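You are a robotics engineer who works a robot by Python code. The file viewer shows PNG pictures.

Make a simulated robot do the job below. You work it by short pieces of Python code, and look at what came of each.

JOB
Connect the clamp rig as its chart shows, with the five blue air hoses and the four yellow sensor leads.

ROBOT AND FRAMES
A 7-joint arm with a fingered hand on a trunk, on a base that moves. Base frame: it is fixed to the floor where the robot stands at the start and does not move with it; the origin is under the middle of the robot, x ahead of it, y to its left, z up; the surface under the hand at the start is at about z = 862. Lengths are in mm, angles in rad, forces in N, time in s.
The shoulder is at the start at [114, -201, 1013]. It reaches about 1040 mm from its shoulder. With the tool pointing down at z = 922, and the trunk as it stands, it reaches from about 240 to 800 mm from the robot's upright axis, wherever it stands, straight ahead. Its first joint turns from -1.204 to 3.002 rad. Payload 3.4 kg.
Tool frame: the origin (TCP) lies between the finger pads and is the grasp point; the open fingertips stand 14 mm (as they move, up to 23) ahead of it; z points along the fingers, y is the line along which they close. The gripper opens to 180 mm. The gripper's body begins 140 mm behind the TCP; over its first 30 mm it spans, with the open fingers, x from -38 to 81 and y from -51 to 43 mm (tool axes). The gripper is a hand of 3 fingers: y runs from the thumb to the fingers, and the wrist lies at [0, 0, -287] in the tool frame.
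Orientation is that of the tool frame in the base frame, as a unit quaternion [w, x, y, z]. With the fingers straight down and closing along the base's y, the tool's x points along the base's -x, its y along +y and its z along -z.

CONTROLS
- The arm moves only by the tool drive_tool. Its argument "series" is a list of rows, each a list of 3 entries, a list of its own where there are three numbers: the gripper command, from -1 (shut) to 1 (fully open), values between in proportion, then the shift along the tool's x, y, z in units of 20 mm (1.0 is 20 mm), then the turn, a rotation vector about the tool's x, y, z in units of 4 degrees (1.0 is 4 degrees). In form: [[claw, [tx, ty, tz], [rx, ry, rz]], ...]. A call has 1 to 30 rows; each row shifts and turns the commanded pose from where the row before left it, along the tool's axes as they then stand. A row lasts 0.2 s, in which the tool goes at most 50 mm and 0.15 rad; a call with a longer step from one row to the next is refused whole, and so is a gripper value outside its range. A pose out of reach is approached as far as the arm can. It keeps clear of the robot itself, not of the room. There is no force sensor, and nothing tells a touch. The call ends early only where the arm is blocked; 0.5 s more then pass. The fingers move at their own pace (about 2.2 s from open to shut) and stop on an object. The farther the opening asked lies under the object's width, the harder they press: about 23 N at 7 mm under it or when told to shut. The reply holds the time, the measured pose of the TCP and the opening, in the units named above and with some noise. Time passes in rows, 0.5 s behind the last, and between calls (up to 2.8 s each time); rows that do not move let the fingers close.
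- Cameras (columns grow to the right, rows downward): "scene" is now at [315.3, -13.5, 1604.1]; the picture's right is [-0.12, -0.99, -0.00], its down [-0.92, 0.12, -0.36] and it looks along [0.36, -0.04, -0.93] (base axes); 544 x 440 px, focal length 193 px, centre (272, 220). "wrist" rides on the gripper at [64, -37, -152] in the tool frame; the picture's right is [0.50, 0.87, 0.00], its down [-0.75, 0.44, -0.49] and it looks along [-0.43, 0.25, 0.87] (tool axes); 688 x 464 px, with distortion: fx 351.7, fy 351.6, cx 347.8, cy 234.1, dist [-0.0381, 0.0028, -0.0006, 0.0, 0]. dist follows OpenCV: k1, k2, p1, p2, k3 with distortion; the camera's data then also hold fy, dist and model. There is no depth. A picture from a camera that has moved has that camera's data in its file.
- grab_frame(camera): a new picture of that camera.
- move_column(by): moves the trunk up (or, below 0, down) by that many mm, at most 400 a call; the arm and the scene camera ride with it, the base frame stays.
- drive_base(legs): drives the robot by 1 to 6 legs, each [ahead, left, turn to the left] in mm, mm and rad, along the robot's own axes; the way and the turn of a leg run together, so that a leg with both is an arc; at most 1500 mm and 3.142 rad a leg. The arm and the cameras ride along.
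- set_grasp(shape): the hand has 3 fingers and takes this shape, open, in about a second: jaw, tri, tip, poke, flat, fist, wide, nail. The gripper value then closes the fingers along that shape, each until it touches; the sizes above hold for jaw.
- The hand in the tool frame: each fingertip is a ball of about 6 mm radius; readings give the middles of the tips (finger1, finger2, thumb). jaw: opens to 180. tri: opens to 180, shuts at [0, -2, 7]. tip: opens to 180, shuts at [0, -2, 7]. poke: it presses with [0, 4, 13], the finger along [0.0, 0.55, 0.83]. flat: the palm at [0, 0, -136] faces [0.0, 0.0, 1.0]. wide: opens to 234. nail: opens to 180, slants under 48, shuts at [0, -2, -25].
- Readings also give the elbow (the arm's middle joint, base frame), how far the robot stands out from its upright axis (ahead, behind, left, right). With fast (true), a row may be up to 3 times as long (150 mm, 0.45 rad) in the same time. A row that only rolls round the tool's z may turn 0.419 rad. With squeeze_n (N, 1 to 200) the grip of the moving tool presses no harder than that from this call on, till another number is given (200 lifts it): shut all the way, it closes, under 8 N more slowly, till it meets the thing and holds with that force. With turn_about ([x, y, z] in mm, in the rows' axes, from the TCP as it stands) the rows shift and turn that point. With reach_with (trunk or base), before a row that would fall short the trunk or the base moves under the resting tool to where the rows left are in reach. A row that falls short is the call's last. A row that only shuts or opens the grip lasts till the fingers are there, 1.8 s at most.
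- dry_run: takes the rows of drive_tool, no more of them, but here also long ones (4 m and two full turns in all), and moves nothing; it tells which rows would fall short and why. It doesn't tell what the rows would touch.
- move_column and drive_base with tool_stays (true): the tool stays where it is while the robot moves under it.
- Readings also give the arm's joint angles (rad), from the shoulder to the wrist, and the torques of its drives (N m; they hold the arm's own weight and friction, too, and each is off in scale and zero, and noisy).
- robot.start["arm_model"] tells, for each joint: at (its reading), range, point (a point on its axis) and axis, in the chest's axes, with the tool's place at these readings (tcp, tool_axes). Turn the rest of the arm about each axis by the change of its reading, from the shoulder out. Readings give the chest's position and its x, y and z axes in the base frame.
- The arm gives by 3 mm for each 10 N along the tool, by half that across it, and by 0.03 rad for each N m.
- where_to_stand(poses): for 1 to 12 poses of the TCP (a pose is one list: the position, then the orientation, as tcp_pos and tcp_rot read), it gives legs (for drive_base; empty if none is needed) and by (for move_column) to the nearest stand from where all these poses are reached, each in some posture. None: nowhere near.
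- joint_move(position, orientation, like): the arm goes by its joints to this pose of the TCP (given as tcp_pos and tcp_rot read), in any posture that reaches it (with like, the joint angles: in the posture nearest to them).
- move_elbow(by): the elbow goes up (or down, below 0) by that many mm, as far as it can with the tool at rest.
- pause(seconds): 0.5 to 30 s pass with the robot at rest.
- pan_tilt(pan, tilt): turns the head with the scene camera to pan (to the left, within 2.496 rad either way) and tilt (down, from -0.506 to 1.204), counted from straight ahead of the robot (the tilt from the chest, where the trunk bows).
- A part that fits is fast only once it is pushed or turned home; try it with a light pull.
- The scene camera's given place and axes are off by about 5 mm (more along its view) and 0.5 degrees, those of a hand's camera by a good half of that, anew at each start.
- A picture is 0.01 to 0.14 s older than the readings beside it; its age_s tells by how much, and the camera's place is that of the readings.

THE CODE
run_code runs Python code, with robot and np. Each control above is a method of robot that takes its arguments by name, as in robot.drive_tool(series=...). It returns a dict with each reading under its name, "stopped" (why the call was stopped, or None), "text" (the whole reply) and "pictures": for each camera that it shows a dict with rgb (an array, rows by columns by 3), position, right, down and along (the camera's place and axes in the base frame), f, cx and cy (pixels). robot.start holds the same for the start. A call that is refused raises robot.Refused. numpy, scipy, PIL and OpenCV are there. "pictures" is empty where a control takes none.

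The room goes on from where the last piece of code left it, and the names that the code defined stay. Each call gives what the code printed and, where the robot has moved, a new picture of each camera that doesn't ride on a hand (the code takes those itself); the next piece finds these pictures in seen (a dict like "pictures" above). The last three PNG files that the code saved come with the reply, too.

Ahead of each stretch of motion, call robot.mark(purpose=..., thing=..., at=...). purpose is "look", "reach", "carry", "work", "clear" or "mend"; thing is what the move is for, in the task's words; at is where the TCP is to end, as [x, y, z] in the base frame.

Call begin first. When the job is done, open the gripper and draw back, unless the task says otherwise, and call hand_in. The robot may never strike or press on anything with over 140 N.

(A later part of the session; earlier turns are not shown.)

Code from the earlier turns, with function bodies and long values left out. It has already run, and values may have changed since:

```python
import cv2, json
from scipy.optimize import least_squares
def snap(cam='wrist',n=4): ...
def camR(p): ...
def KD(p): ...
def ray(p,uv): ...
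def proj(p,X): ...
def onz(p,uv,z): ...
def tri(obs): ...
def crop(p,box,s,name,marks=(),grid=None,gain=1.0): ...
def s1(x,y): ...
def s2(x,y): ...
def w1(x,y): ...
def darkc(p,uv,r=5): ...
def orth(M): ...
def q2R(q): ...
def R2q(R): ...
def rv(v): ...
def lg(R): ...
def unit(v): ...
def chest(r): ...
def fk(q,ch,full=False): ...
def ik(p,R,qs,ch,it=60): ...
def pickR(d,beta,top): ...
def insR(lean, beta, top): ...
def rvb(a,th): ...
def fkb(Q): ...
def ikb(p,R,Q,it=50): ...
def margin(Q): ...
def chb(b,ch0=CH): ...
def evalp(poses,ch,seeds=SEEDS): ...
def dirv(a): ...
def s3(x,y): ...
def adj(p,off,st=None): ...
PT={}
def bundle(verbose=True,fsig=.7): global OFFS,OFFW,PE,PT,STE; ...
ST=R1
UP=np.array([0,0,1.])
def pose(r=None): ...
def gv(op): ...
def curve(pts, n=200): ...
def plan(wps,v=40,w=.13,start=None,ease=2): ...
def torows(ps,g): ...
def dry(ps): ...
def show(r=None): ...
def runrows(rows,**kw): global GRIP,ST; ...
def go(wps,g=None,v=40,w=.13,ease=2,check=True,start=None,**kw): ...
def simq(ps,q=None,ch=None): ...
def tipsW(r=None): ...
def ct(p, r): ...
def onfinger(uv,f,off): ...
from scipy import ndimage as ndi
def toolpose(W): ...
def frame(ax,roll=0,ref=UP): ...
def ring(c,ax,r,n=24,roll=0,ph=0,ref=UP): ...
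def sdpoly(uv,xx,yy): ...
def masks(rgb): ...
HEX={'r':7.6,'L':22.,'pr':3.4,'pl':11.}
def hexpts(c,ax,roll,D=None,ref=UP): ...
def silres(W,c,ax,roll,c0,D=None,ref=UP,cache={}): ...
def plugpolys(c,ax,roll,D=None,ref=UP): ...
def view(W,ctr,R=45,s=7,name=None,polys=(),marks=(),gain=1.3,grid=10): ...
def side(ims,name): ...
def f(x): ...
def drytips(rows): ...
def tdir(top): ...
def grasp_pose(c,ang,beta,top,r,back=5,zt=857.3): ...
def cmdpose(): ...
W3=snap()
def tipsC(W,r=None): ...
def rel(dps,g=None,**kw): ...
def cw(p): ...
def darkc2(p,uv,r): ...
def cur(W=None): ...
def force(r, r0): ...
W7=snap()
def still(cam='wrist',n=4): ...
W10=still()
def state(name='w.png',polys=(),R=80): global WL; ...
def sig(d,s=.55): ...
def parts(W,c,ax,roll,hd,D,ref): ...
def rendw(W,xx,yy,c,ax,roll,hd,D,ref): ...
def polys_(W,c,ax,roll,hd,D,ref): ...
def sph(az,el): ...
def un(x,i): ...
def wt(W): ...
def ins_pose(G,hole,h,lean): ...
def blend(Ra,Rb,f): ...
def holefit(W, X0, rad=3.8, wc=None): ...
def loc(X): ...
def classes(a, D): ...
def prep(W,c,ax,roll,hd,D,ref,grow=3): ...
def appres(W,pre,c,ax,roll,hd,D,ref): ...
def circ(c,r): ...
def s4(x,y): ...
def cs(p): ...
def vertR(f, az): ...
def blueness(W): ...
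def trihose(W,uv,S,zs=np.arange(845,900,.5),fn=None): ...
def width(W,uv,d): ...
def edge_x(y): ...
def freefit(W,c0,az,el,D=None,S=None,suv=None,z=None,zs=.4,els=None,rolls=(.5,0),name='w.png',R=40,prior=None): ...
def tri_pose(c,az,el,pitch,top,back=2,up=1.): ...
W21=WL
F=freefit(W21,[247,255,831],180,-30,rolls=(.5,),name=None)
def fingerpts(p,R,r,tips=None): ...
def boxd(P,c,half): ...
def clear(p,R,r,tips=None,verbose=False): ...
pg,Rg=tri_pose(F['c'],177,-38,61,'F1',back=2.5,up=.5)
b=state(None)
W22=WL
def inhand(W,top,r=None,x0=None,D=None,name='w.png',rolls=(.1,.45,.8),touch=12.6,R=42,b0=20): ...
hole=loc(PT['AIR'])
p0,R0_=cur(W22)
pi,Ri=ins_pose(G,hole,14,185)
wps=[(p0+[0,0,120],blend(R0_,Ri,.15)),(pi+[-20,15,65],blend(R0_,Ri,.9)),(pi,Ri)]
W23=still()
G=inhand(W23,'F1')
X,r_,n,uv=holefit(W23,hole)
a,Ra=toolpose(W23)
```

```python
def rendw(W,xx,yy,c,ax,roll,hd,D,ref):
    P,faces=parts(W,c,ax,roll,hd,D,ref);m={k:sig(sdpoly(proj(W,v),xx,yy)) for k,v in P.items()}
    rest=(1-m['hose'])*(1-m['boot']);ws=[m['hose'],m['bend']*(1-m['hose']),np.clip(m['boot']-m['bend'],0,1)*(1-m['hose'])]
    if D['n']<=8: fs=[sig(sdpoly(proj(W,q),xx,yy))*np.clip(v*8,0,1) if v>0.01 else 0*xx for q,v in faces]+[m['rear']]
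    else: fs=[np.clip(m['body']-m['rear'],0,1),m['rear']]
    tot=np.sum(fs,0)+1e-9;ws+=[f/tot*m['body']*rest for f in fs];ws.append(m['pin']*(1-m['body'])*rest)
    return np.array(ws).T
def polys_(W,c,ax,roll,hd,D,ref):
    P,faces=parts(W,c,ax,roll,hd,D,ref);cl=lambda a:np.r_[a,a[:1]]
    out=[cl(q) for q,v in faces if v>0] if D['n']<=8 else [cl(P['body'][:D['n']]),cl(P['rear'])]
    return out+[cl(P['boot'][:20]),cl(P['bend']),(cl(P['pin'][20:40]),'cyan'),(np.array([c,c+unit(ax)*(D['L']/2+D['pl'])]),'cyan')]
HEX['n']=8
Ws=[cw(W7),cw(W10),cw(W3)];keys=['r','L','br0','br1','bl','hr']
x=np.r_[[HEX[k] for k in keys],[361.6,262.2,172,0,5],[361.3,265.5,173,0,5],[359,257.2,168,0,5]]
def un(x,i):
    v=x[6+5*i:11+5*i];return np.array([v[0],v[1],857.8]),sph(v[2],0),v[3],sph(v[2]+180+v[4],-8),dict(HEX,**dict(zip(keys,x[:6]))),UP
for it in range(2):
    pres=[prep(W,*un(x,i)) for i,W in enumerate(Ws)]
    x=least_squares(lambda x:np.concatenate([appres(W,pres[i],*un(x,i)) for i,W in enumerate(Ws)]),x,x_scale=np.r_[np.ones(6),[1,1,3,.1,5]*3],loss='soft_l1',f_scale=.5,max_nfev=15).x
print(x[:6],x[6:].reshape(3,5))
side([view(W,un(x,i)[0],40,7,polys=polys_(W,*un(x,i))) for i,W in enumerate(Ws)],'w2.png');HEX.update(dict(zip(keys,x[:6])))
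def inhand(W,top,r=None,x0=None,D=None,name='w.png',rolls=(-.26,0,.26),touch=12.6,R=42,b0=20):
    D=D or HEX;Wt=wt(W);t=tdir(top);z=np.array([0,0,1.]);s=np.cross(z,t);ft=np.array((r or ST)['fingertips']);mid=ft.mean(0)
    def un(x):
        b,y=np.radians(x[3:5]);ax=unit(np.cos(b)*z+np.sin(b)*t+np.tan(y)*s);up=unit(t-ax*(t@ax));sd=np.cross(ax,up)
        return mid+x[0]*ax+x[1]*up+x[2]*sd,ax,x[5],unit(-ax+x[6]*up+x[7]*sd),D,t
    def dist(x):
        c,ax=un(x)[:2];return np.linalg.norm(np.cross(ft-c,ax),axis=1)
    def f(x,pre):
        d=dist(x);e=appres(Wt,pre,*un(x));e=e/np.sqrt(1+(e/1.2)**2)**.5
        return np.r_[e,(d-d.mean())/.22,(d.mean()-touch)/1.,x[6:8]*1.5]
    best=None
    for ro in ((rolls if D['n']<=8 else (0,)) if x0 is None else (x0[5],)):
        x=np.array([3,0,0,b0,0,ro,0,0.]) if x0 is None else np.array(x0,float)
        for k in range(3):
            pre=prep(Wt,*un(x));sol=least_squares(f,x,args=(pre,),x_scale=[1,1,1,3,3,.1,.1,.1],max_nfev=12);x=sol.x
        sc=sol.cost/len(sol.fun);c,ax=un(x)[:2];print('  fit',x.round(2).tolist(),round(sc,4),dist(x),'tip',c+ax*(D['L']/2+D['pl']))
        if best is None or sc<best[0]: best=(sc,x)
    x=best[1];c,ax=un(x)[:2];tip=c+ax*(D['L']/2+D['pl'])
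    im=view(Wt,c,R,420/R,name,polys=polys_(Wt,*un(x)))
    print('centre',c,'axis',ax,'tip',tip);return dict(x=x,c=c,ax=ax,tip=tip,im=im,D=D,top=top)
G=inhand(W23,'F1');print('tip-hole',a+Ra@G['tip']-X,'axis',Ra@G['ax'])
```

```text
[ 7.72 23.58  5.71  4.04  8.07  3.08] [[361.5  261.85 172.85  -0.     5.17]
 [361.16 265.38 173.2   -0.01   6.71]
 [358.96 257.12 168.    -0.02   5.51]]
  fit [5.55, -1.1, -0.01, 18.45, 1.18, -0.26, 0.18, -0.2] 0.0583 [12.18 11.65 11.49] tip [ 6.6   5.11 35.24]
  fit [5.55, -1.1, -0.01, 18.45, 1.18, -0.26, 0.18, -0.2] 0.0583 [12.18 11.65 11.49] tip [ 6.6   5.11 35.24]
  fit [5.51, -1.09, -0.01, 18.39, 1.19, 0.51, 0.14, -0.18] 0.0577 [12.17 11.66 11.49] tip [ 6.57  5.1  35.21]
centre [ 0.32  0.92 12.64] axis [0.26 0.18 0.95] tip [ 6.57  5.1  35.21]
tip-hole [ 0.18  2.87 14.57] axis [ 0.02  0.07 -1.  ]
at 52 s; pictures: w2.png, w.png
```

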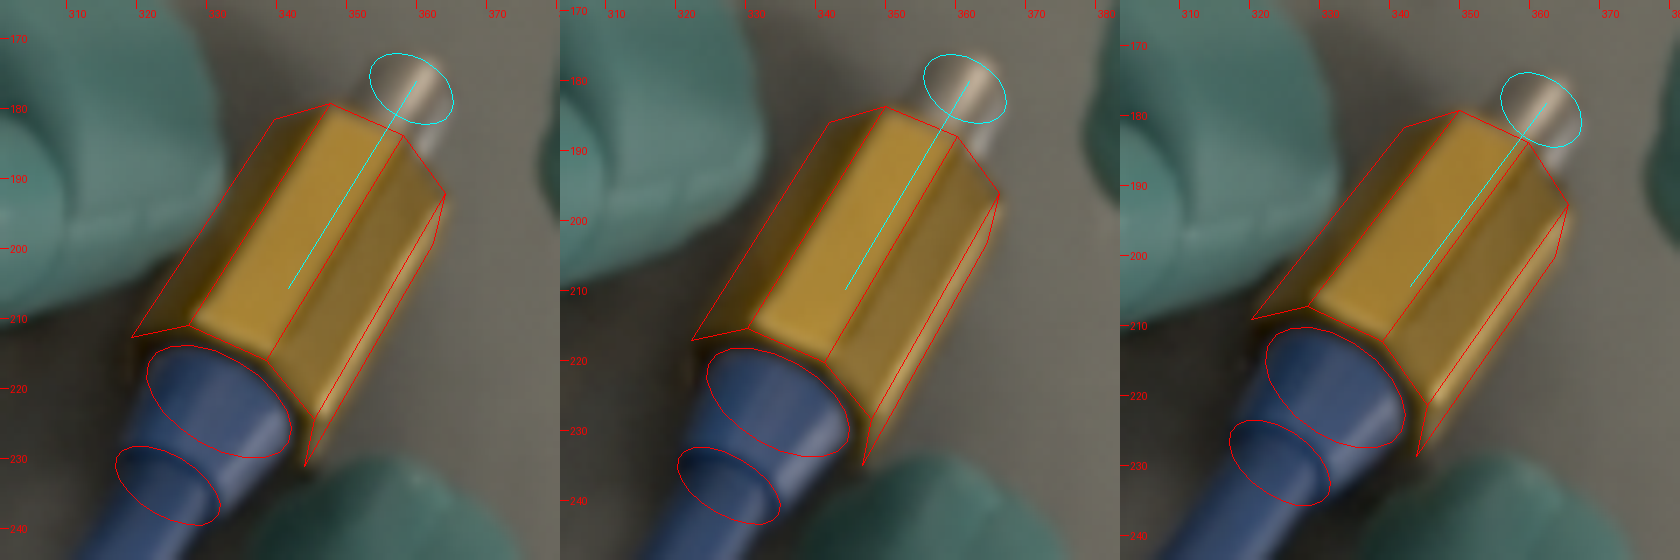

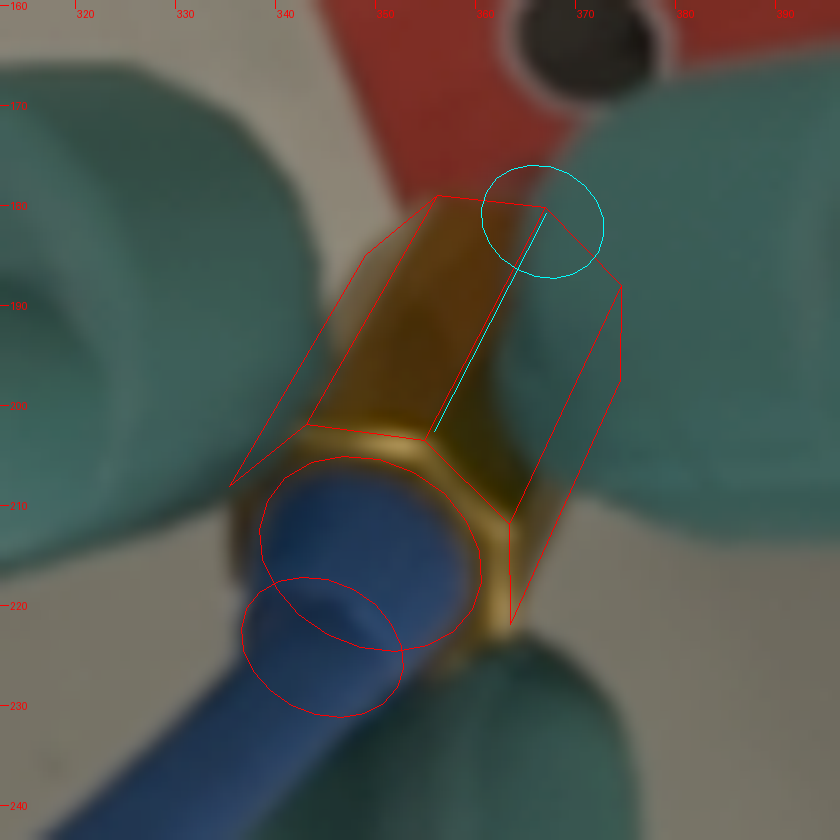

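```python
HEX['pl']=11.7
def rect(W,c,half=24,st=.25):
    g=np.arange(-half,half+1e-6,st);xx,yy=np.meshgrid(g,g);P=np.c_[xx.ravel()+c[0],yy.ravel()+c[1],np.full(xx.size,c[2])]
    uv=proj(cw(W),P).astype(np.float32).reshape(len(g),len(g),2);return cv2.remap(W['rgb'],uv[...,0],uv[...,1],cv2.INTER_CUBIC),uv
def hidden(W,G=None):
    br,te,bl=masks(W['rgb']);m=ndi.binary_opening(te,iterations=1)
    if G is not None:
        Wt=wt(W);D=G['D'];yy,xx=np.mgrid[120:330,240:460].astype(float);x=G['x'];t=tdir(G['top']);up=unit(t-G['ax']*(t@G['ax']));hd=unit(-G['ax']+x[6]*up+x[7]*np.cross(G['ax'],up))
        P,_=parts(Wt,G['c'],G['ax'],x[5],hd,D,t);m=m.copy();m[120:330,240:460]|=np.min([sdpoly(proj(Wt,P[k]),xx,yy) for k in('pin','body','boot','hose')],0)<.5
    return ndi.binary_dilation(m,iterations=3)
def track(Wr,Xr,Wn,Gr=None,Gn=None,half=22,rng_=4):
    # where the socket Xr of picture Wr lies in picture Wn (aligned on the block's top)
    out=[]
    for W,G_ in((Wr,Gr),(Wn,Gn)):
        im,uv=rect(W,Xr,half);m=cv2.remap(hidden(W,G_).astype(np.uint8),uv[...,0],uv[...,1],cv2.INTER_NEAREST,borderValue=1)==0
        L=np.log(im.astype(float)+12);g=np.concatenate([ndi.gaussian_filter(L,(1.6,1.6,0),order=(1,0,0)),ndi.gaussian_filter(L,(1.6,1.6,0),order=(0,1,0))],2)
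        g/=np.sqrt((g**2).sum(2,keepdims=True)+.03**2);out.append((g*m[...,None],m,im))
    (a,ma,ia),(b,mb,ib)=out;n=int(rng_/.25);S=np.zeros((2*n+1,2*n+1));N=a.shape[0]
    yy,xx=np.mgrid[:N,:N]-N//2;a=a*(1+2*(np.hypot(xx,yy)<32))[...,None]
    for k in range(6): S+=cv2.matchTemplate(np.pad(b[...,k],n).astype(np.float32),a[...,k].astype(np.float32),cv2.TM_CCORR)
    j,i=np.unravel_index(S.argmax(),S.shape);return Xr+[(i-n)*.25,(j-n)*.25,0]
def near(W,X,G,rad=4.1,R=24):
    a,Ra=toolpose(W);tip=a+Ra@G['tip'];ax=Ra@G['ax'];foot=tip+ax*(X[2]-tip[2])/ax[2]
    print('tip-hole',tip-X,'axis',ax,'foot-hole',(foot-X)[:2])
    return view(cw(W),X,R,420/R,None,polys=[(circ(X,rad),'yellow'),(circ(X,rad+1.2),'yellow'),(circ(tip,G['D']['pr']),'cyan')],gain=1.5)
G['tip']=G['c']+G['ax']*(HEX['L']/2+HEX['pl']);Xh=X;Gh=G
pa,Ra_=ins_pose(G,Xh,3,185);go([(pa+[0,0,4],Ra_),(pa,Ra_)],v=8,w=.05,start=toolpose(W23),check=False,ease=1)
W24=still();G=inhand(W24,'F1',x0=G['x'],name=None);X=track(W23,Xh,W24,Gh,G);print(X-Xh);side([G['im'],near(W24,X,G)],'w.png');Rh=ST
```

```text
t 52.9 tcp [512.4, 150.1, 941.9] open 13.9 tips [[10.0, 5.9, 6.8], [-10.5, 7.1, 6.7], [-0.2, -11.6, 7.7]] 
  q [1.023, 2.103, -0.471, 1.962, -1.162, 1.36, 1.194] tq [4.31, 14.32, 8.27, -4.48, 0.68, -0.17, -0.2] elbow [79.9, 40.0, 1169.0] stop None
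  rows 3 err [-0.43  0.98  0.03] [-0.17 -0.22  0.1 ]
  fit [5.4, -0.99, -0.18, 18.34, 0.45, 0.5, -0.05, -0.08] 0.079 [12.06 11.84 11.39] tip [ 6.8   4.58 34.8 ]
centre [ 0.5   0.73 12.5 ] axis [0.27 0.16 0.95] tip [ 6.8   4.58 34.8 ]
[-1.  0.  0.]
tip-hole [ 1.27 -0.46  3.42] axis [ 0.01 -0.02 -1.  ] foot-hole [ 1.28 -0.52]
at 53 s; pictures: scene, w.png
```

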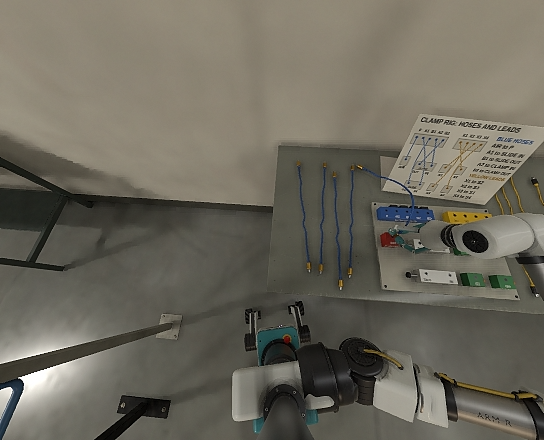

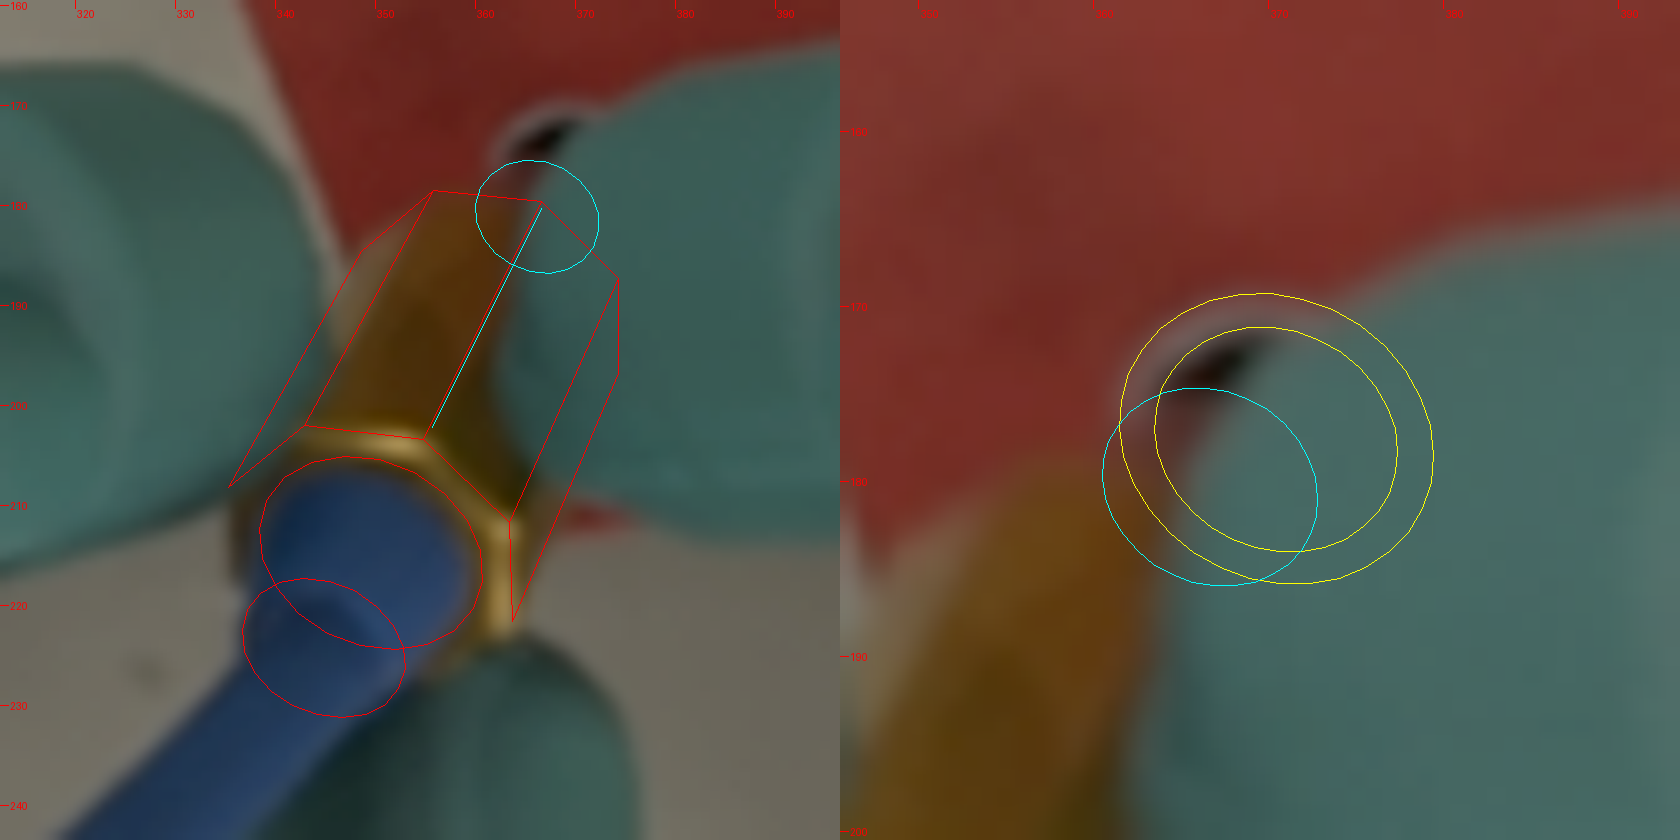

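```python
def check(Wr,Xr,Gr,G0,rad=4.1,name='w.png'):
    global WL
    WL=still();G=inhand(WL,G0['top'],x0=G0['x'],D=G0['D'],name=None);X=track(Wr,Xr,WL,Gr,G);print('track',X-Xr,'F',force(ST,Rh));side([G['im'],near(WL,X,G,rad)],name);return G,X
rel([[-1.2,.4,-1],[0,0,-3],[0,0,-3]]);G,X=check(W23,Xh,Gh,G)
```

```text
t 53.9 tcp [510.4, 148.3, 936.2] open 13.8 tips [[9.3, 6.2, 7.0], [-11.7, 6.0, 7.4], [-0.2, -11.6, 7.7]] 
  q [1.042, 2.107, -0.503, 1.976, -1.169, 1.344, 1.192] tq [2.3, 13.69, 8.26, -3.81, 0.43, 0.16, -0.1] elbow [78.3, 39.7, 1169.7] stop None
  fit [5.66, -0.79, -0.14, 15.76, 1.01, 0.52, 0.3, -0.3] 0.0937 [12.25 11.93 11.29] tip [ 5.15  4.1  35.64]
centre [-0.17  0.55 13.03] axis [0.23 0.15 0.96] tip [ 5.15  4.1  35.64]
track [-1.   0.5  0. ] F [0.18 0.25 2.32]
tip-hole [ 1.68 -0.12 -4.  ] axis [ 0.05 -0.   -1.  ] foot-hole [ 1.46 -0.11]
at 54 s; pictures: scene, w.png
```

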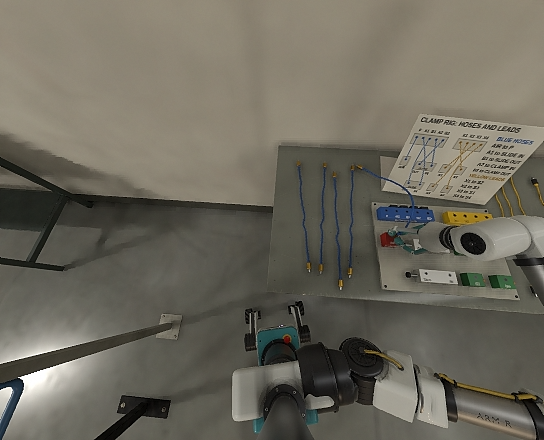

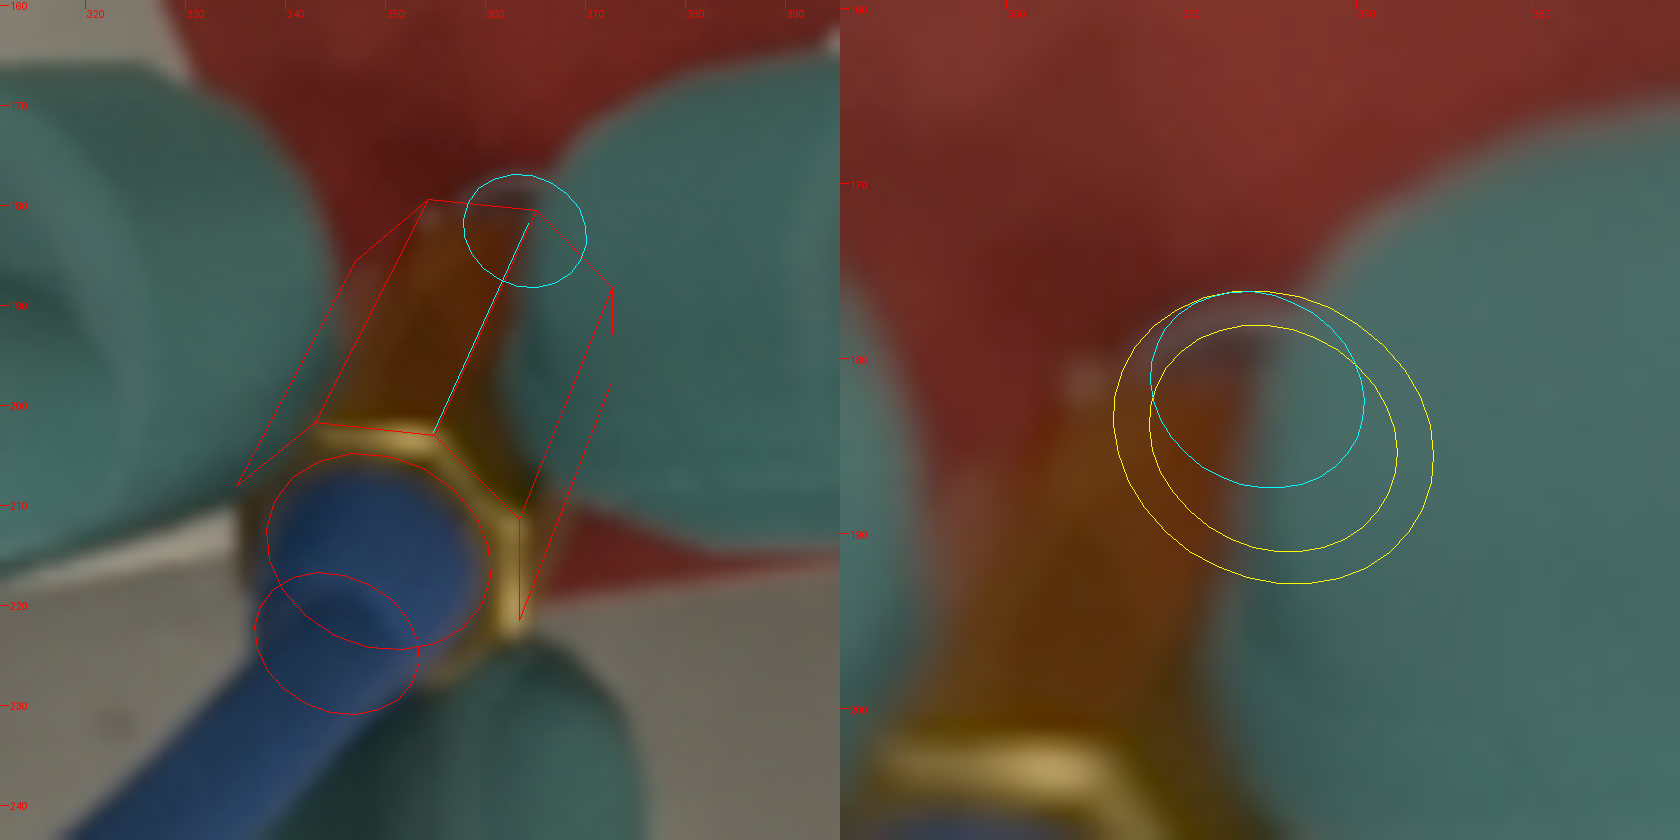

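```python
robot.mark(purpose='work',thing='near plug of the first blue air hose, pushed home in AIR',at=(pa-[0,0,16]).tolist())
rel([[.5,0,-2.5],[0,0,-2.5],[0,0,-2.5]]);G,X=check(W23,Xh,Gh,G);print(toolpose(WL)[0],cmdpose())
```

```text
t 54.9 tcp [510.5, 149.5, 930.7] open 14.0 tips [[8.5, 4.7, 5.4], [-11.8, 5.9, 6.7], [-0.2, -11.6, 7.7]] 
  q [1.044, 2.103, -0.517, 1.981, -1.178, 1.332, 1.194] tq [1.67, 12.76, 6.42, -3.07, 0.22, 0.33, -0.17] elbow [79.2, 38.2, 1166.6] stop None
  fit [4.25, -0.82, 0.51, 15.62, 3.93, 0.51, 0.06, -0.08] 0.0832 [11.67 11.46 11.49] tip [ 3.39  5.1  33.44]
centre [-1.27  0.55 10.86] axis [0.2  0.19 0.96] tip [ 3.39  5.1  33.44]
track [0. 0. 0.] F [-0.5   0.2   6.44]
tip-hole [-0.73  1.52 -7.69] axis [ 0.05  0.05 -1.  ] foot-hole [-1.1   1.15]
[510.08 148.96 928.96] [510.85 149.2  926.77]
at 55 s; pictures: scene, w.png
```

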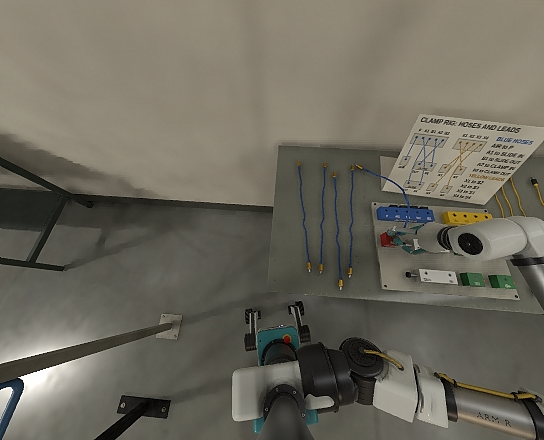

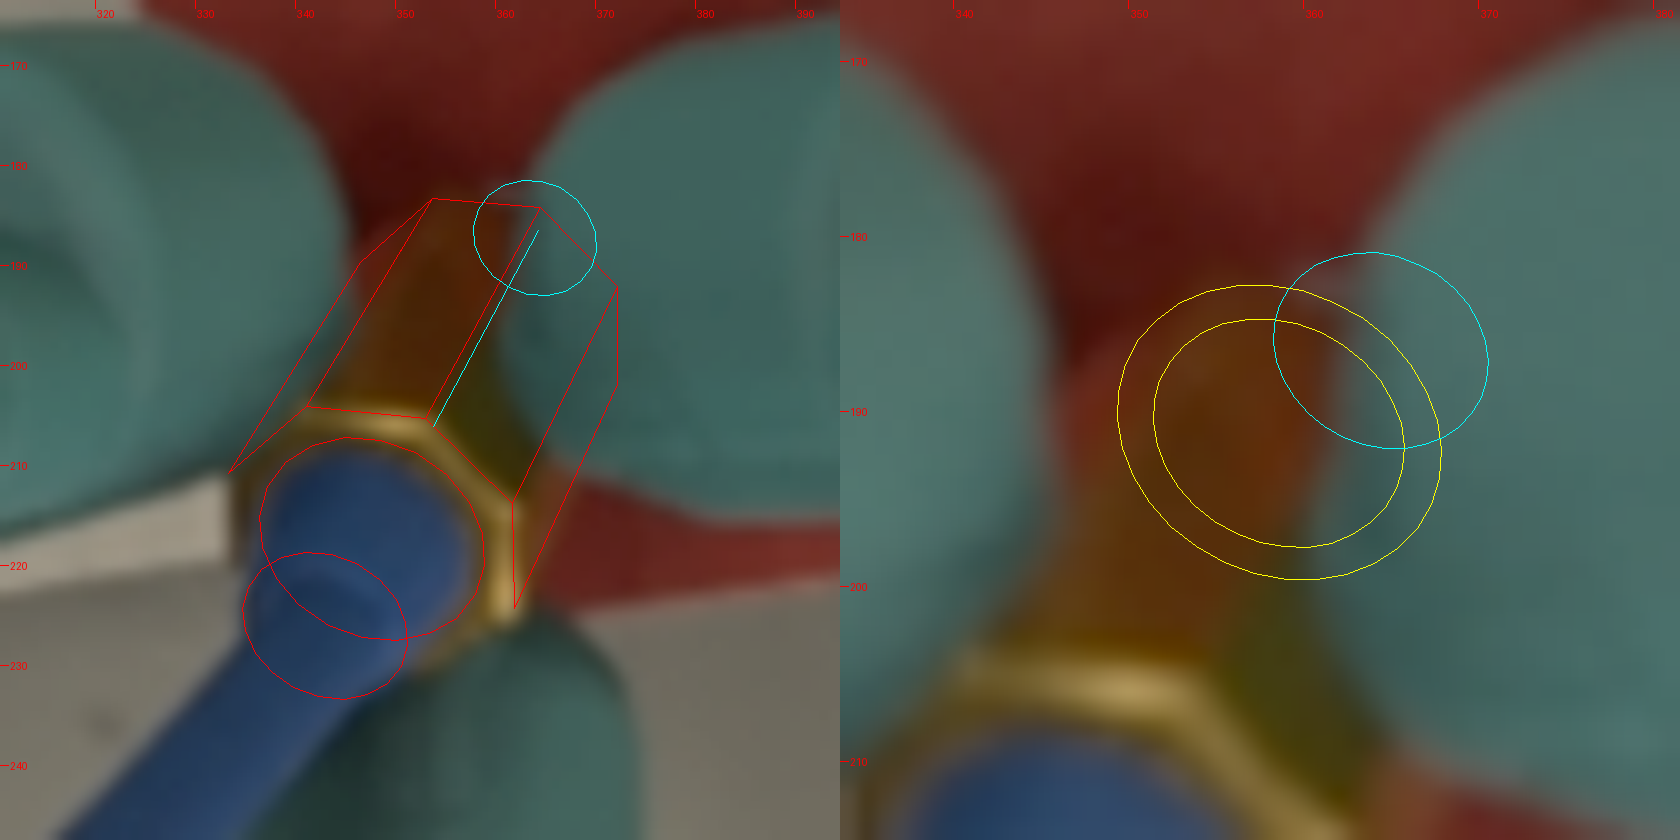

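```python
rel([[0,0,0],[0,0,-2.5],[0,0,-2.5]],squeeze_n=10);G,X=check(W23,Xh,Gh,G);print(toolpose(WL)[0],cmdpose())
```

```text
t 56.0 tcp [510.1, 149.2, 925.9] open 16.0 tips [[7.6, 5.5, 6.0], [-12.0, 5.7, 5.8], [0.5, -10.4, 6.7]] 
  q [1.047, 2.101, -0.527, 1.986, -1.183, 1.323, 1.196] tq [-0.54, 11.65, 4.78, -2.46, 0.08, 0.46, -0.12] elbow [78.4, 38.8, 1166.8] stop None
  fit [3.38, -1.26, 0.4, 15.63, 2.29, 0.51, 0.4, -0.3] 0.0862 [11.25 10.91 10.82] tip [ 3.18  4.57 32.35]
centre [-1.83  0.59  9.74] axis [0.21 0.17 0.96] tip [ 3.18  4.57 32.35]
track [4.   0.25 0.  ] F [-1.62 -0.18 11.37]
tip-hole [-3.94  2.08 -9.19] axis [ 0.05  0.02 -1.  ] foot-hole [-4.43  1.87]
[510.65 149.98 926.24] [510.91 149.19 922.04]
at 56 s; pictures: scene, w.png
```

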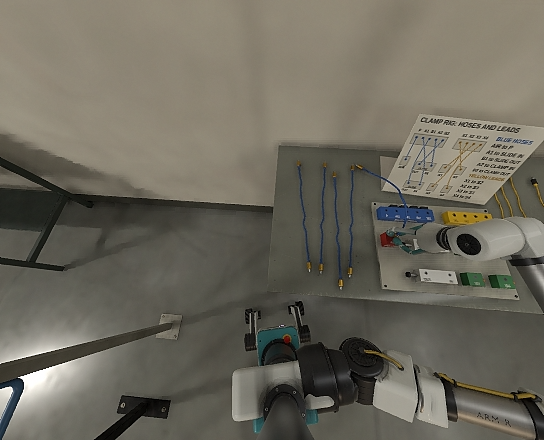

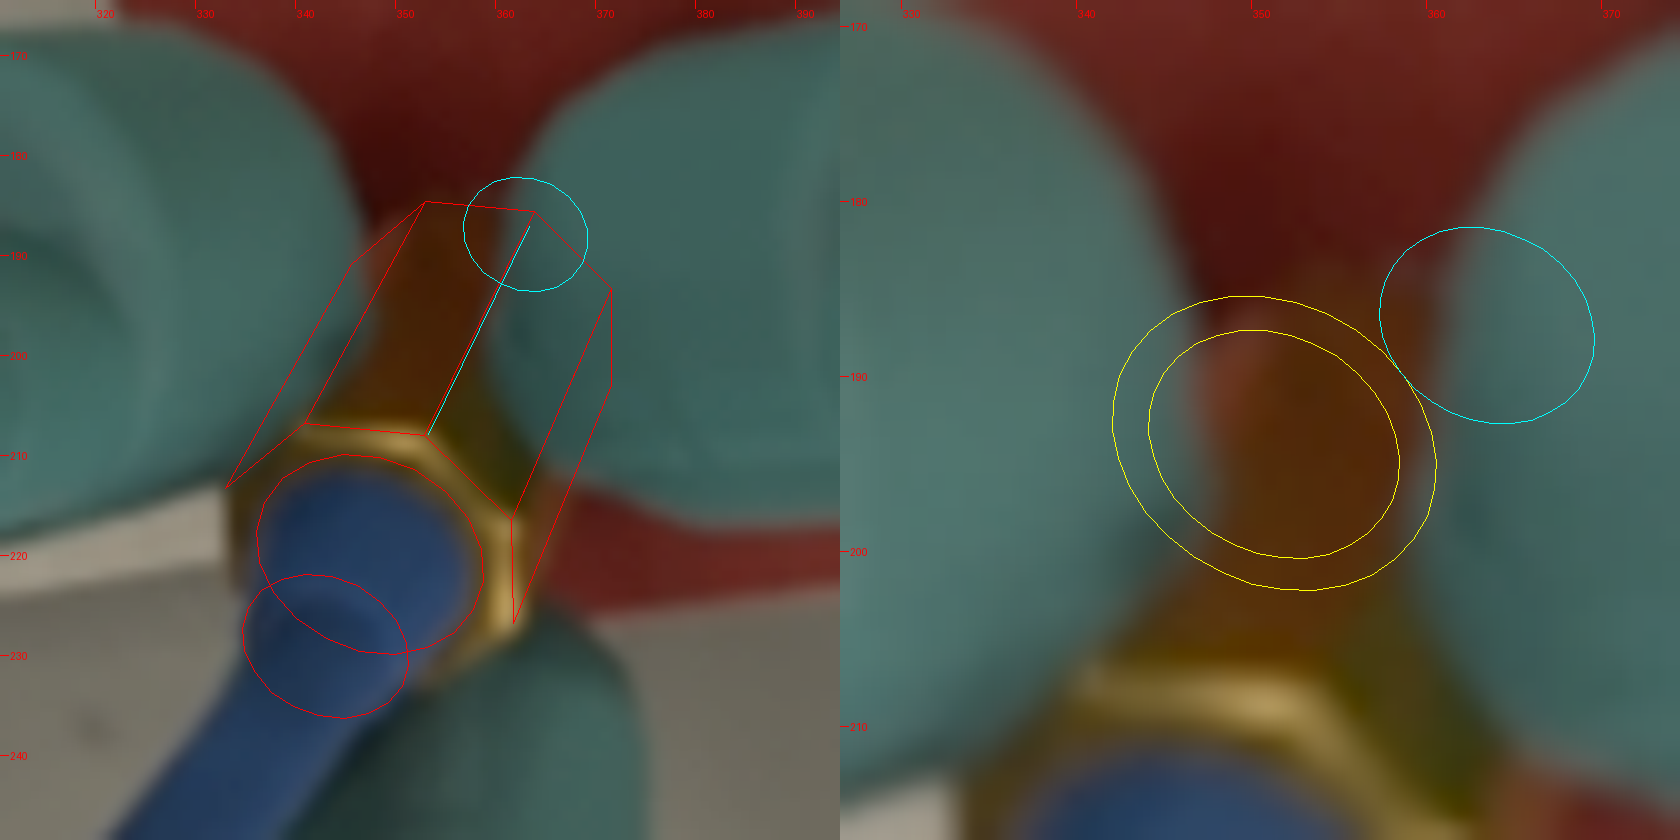

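```python
W26=WL;G26=G
def depth(W,G0,z,name=None):
    G=inhand(W,G0['top'],x0=G0['x'],D=G0['D'],name=name);a,Ra=toolpose(W);print('tip',a+Ra@G['tip'],'depth',round(z-(a+Ra@G['tip'])[2],1),'axis',Ra@G['ax'],'F',force(ST,Rh));return G
rel([[0,0,-2],[0,0,-2]],squeeze_n=12);W27=still();G=depth(W27,G,903.1)
side([view(cw(W26),(355,190),70,6,gain=1.4),view(cw(W27),(355,190),70,6,gain=1.4)],'w.png')
```

```text
t 56.9 tcp [510.1, 150.0, 922.2] open 16.3 tips [[8.5, 4.8, 4.8], [-12.0, 5.7, 5.8], [0.5, -10.4, 6.7]] 
  q [1.051, 2.1, -0.541, 1.991, -1.19, 1.312, 1.196] tq [0.06, 11.99, 4.97, -2.54, 0.05, 0.31, -0.11] elbow [77.5, 39.2, 1166.5] stop None
  fit [1.64, -0.92, 0.79, 14.9, 2.75, 0.5, -0.15, 0.06] 0.0885 [11.51 11.16 11.02] tip [ 2.82  4.55 30.22]
centre [-1.85  0.56  7.54] axis [0.2  0.17 0.97] tip [ 2.82  4.55 30.22]
tip [517.08 151.03 890.59] depth 12.5 axis [ 0.07  0.03 -1.  ] F [-1.88 -0.05 10.61]
at 57 s; pictures: scene, w.png
```

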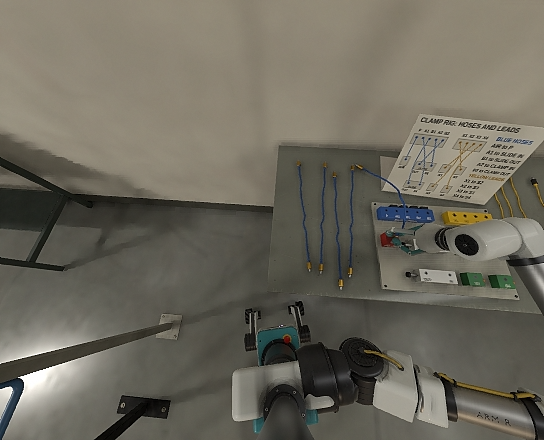

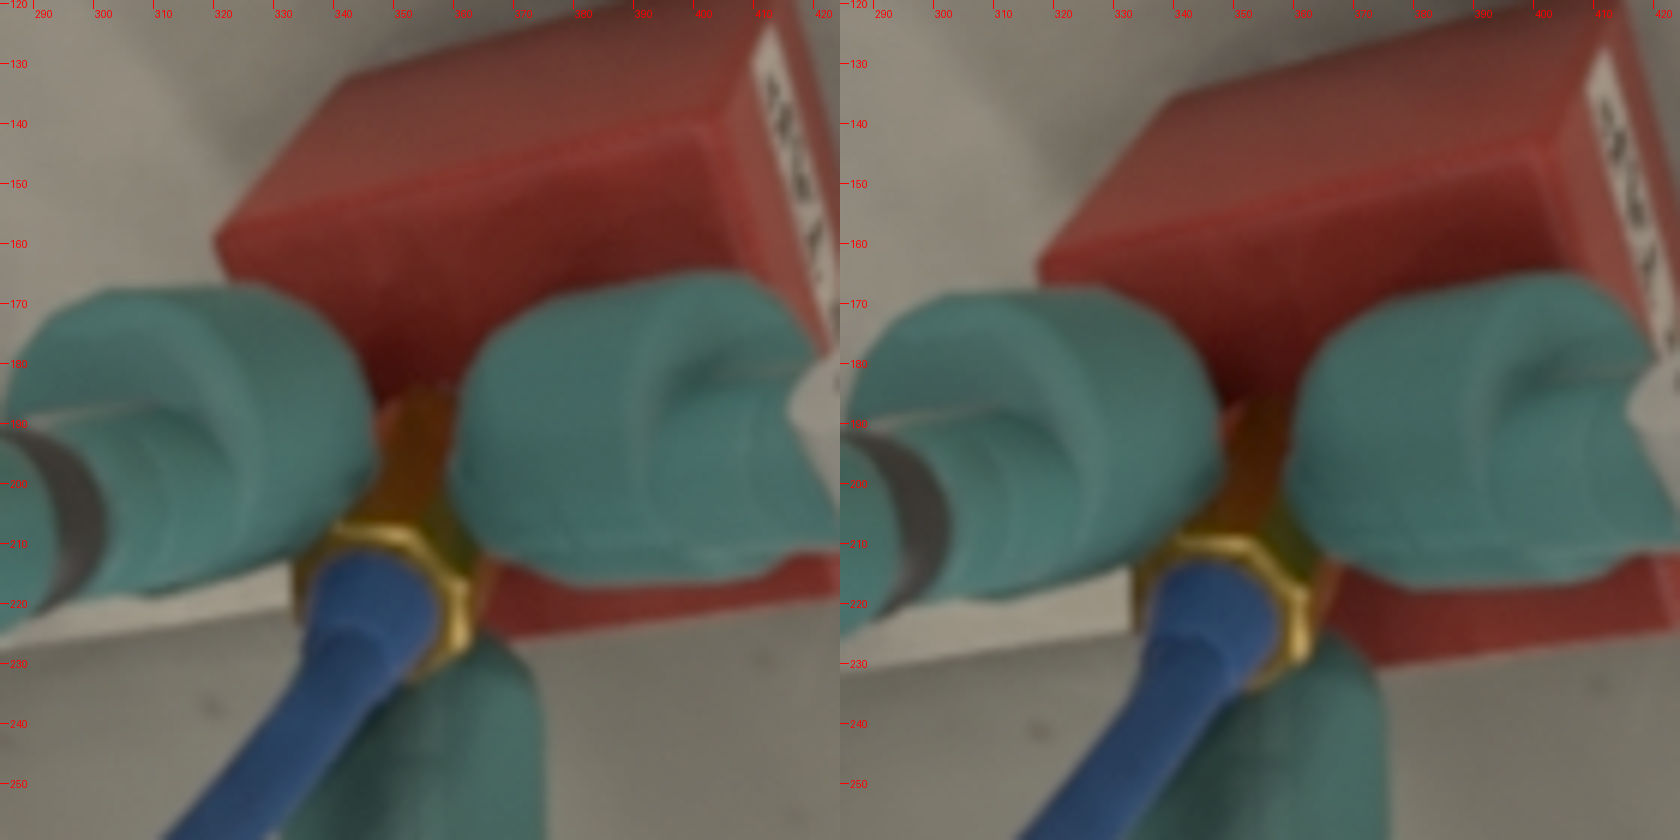

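```python
rel([[0,0,-3]]);W28=still();G=depth(W28,G,903.1)
rel([[0,0,4],[0,0,4],[0,0,2.5]]);W29=still();G=depth(W29,G,903.1)
side([view(cw(W27),(355,190),60,5,gain=1.4),view(cw(W28),(355,190),60,5,gain=1.4),view(cw(W29),(355,190),60,5,gain=1.4)],'w.png')
```

```text
t 57.8 tcp [509.7, 149.6, 921.5] open 16.4 tips [[8.0, 5.1, 5.8], [-12.0, 5.7, 5.8], [-0.5, -11.4, 5.6]] 
  q [1.051, 2.1, -0.545, 1.993, -1.192, 1.307, 1.197] tq [-1.47, 11.05, 4.2, -1.49, 0.07, 0.78, -0.1] elbow [80.7, 39.2, 1163.9] stop None
  fit [1.53, -0.45, 0.99, 15.83, 2.61, 0.49, -0.01, -0.03] 0.0892 [10.96 10.91 11.85] tip [ 2.96  4.84 29.86]
centre [-2.05  0.72  7.28] axis [0.21 0.18 0.96] tip [ 2.96  4.84 29.86]
tip [516.18 150.29 890.27] depth 12.8 axis [ 0.05  0.03 -1.  ] F [-1.15 -0.62 13.61]
t 59.0 tcp [511.9, 148.9, 923.4] open 13.7 tips [[9.1, 5.5, 5.9], [-11.1, 8.1, 7.1], [0.3, -9.9, 6.0]] 
  q [1.04, 2.101, -0.525, 1.986, -1.183, 1.323, 1.197] tq [5.69, 16.2, 11.59, -5.23, 0.9, -0.85, -0.12] elbow [81.4, 37.8, 1166.3] stop None
  fit [3.11, -1.0, 1.02, 16.32, 2.37, 0.47, -0.18, 0.09] 0.0874 [11.42 11.23 11.58] tip [ 4.    6.33 32.07]
centre [-1.22  2.19  9.55] axis [0.22 0.18 0.96] tip [ 4.    6.33 32.07]
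tip [515.79 150.86 889.49] depth 13.6 axis [ 0.03  0.02 -1.  ] F [-0.18 -0.06 -6.82]
at 59 s; pictures: scene, w.png
```

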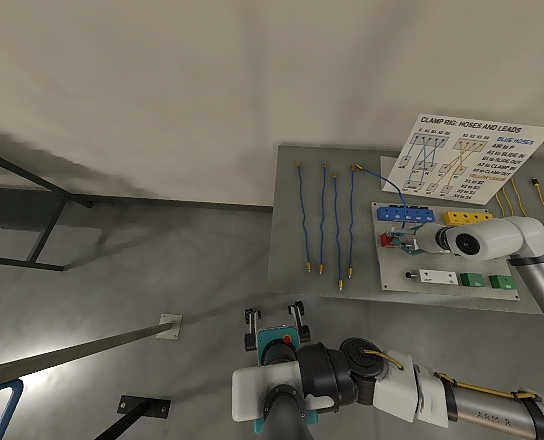

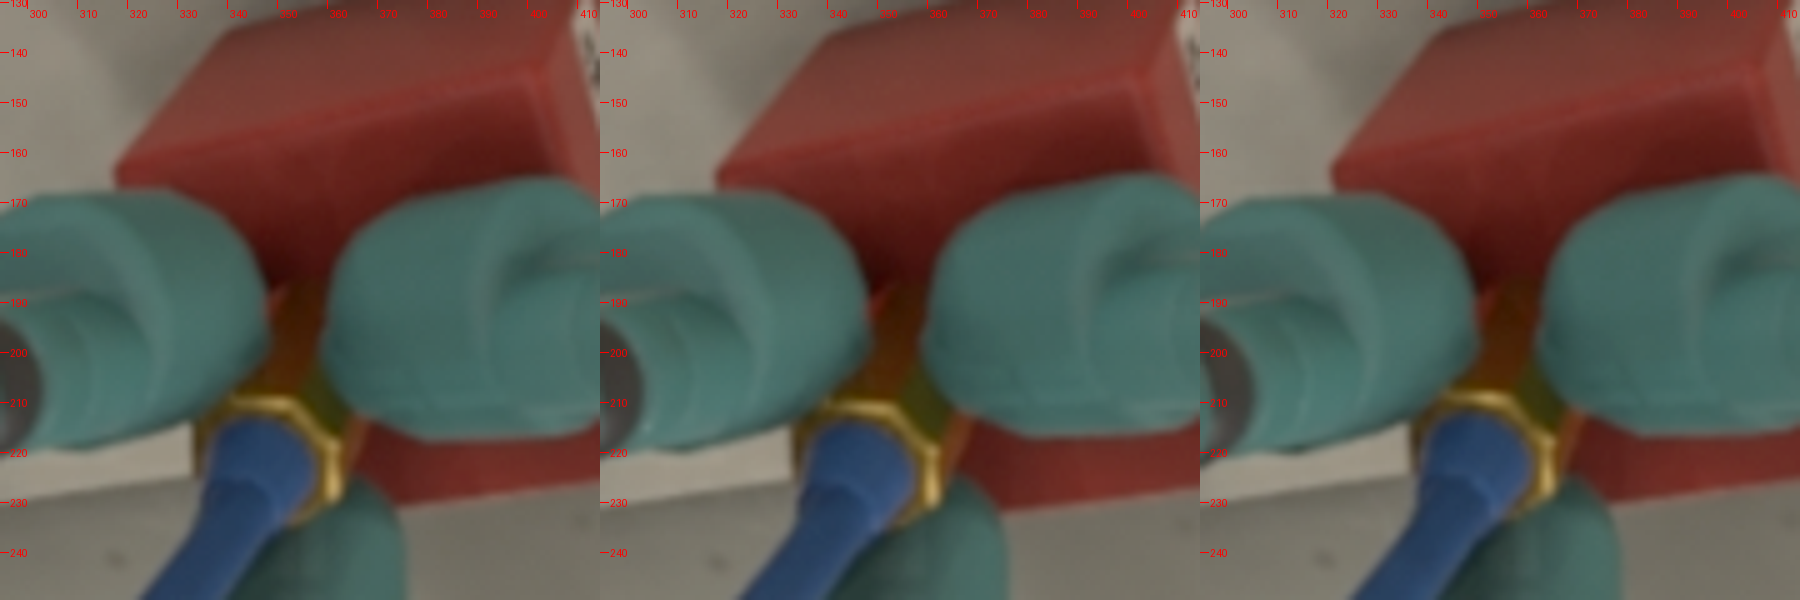

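```python
p0,R0_=cur(W29);robot.mark(purpose='clear',thing='near plug of the first blue air hose',at=(p0+[-25,70,75]).tolist())
rel([[0,0,-2],[0,0,0]],g=gv(44))
p0,R0_=cur();go([(p0+[-40,-3,25],R0_),(p0+[-50,30,65],R0_),(p0+[-10,90,80],R0_)],v=30,start=(p0,R0_))
W30=still();S30=snap('scene',6)
crop(W30,(0,0,688,464),2,'w2.png',gain=1.2,grid=50);crop(S30,(310,135,470,290),7,'s.png',gain=1.2,grid=10)
```

```text
t 60.0 tcp [511.0, 148.8, 924.6] open 33.4 tips [[18.0, 11.1, 6.9], [-19.4, 12.0, 6.7], [-0.3, -22.1, 6.9]] 
  q [1.045, 2.103, -0.527, 1.991, -1.183, 1.319, 1.199] tq [3.5, 13.7, 8.29, -4.39, 0.67, -0.01, -0.17] elbow [77.8, 36.4, 1168.7] stop None
t 62.2 tcp [500.9, 240.1, 1004.0] open 44.3 tips [[23.8, 13.6, 6.2], [-24.9, 14.2, 7.3], [-0.5, -29.3, 6.4]] 
  q [0.803, 2.224, -0.124, 2.019, -0.993, 1.37, 1.363] tq [4.65, 13.79, 6.97, -5.94, 0.56, -0.08, -0.2] elbow [95.9, 73.3, 1230.6] stop None
  rows 8 err [ 0.03  1.07 -0.31] [-0.04  0.16 -0.18]
at 62 s; pictures: scene, w2.png, s.png
```

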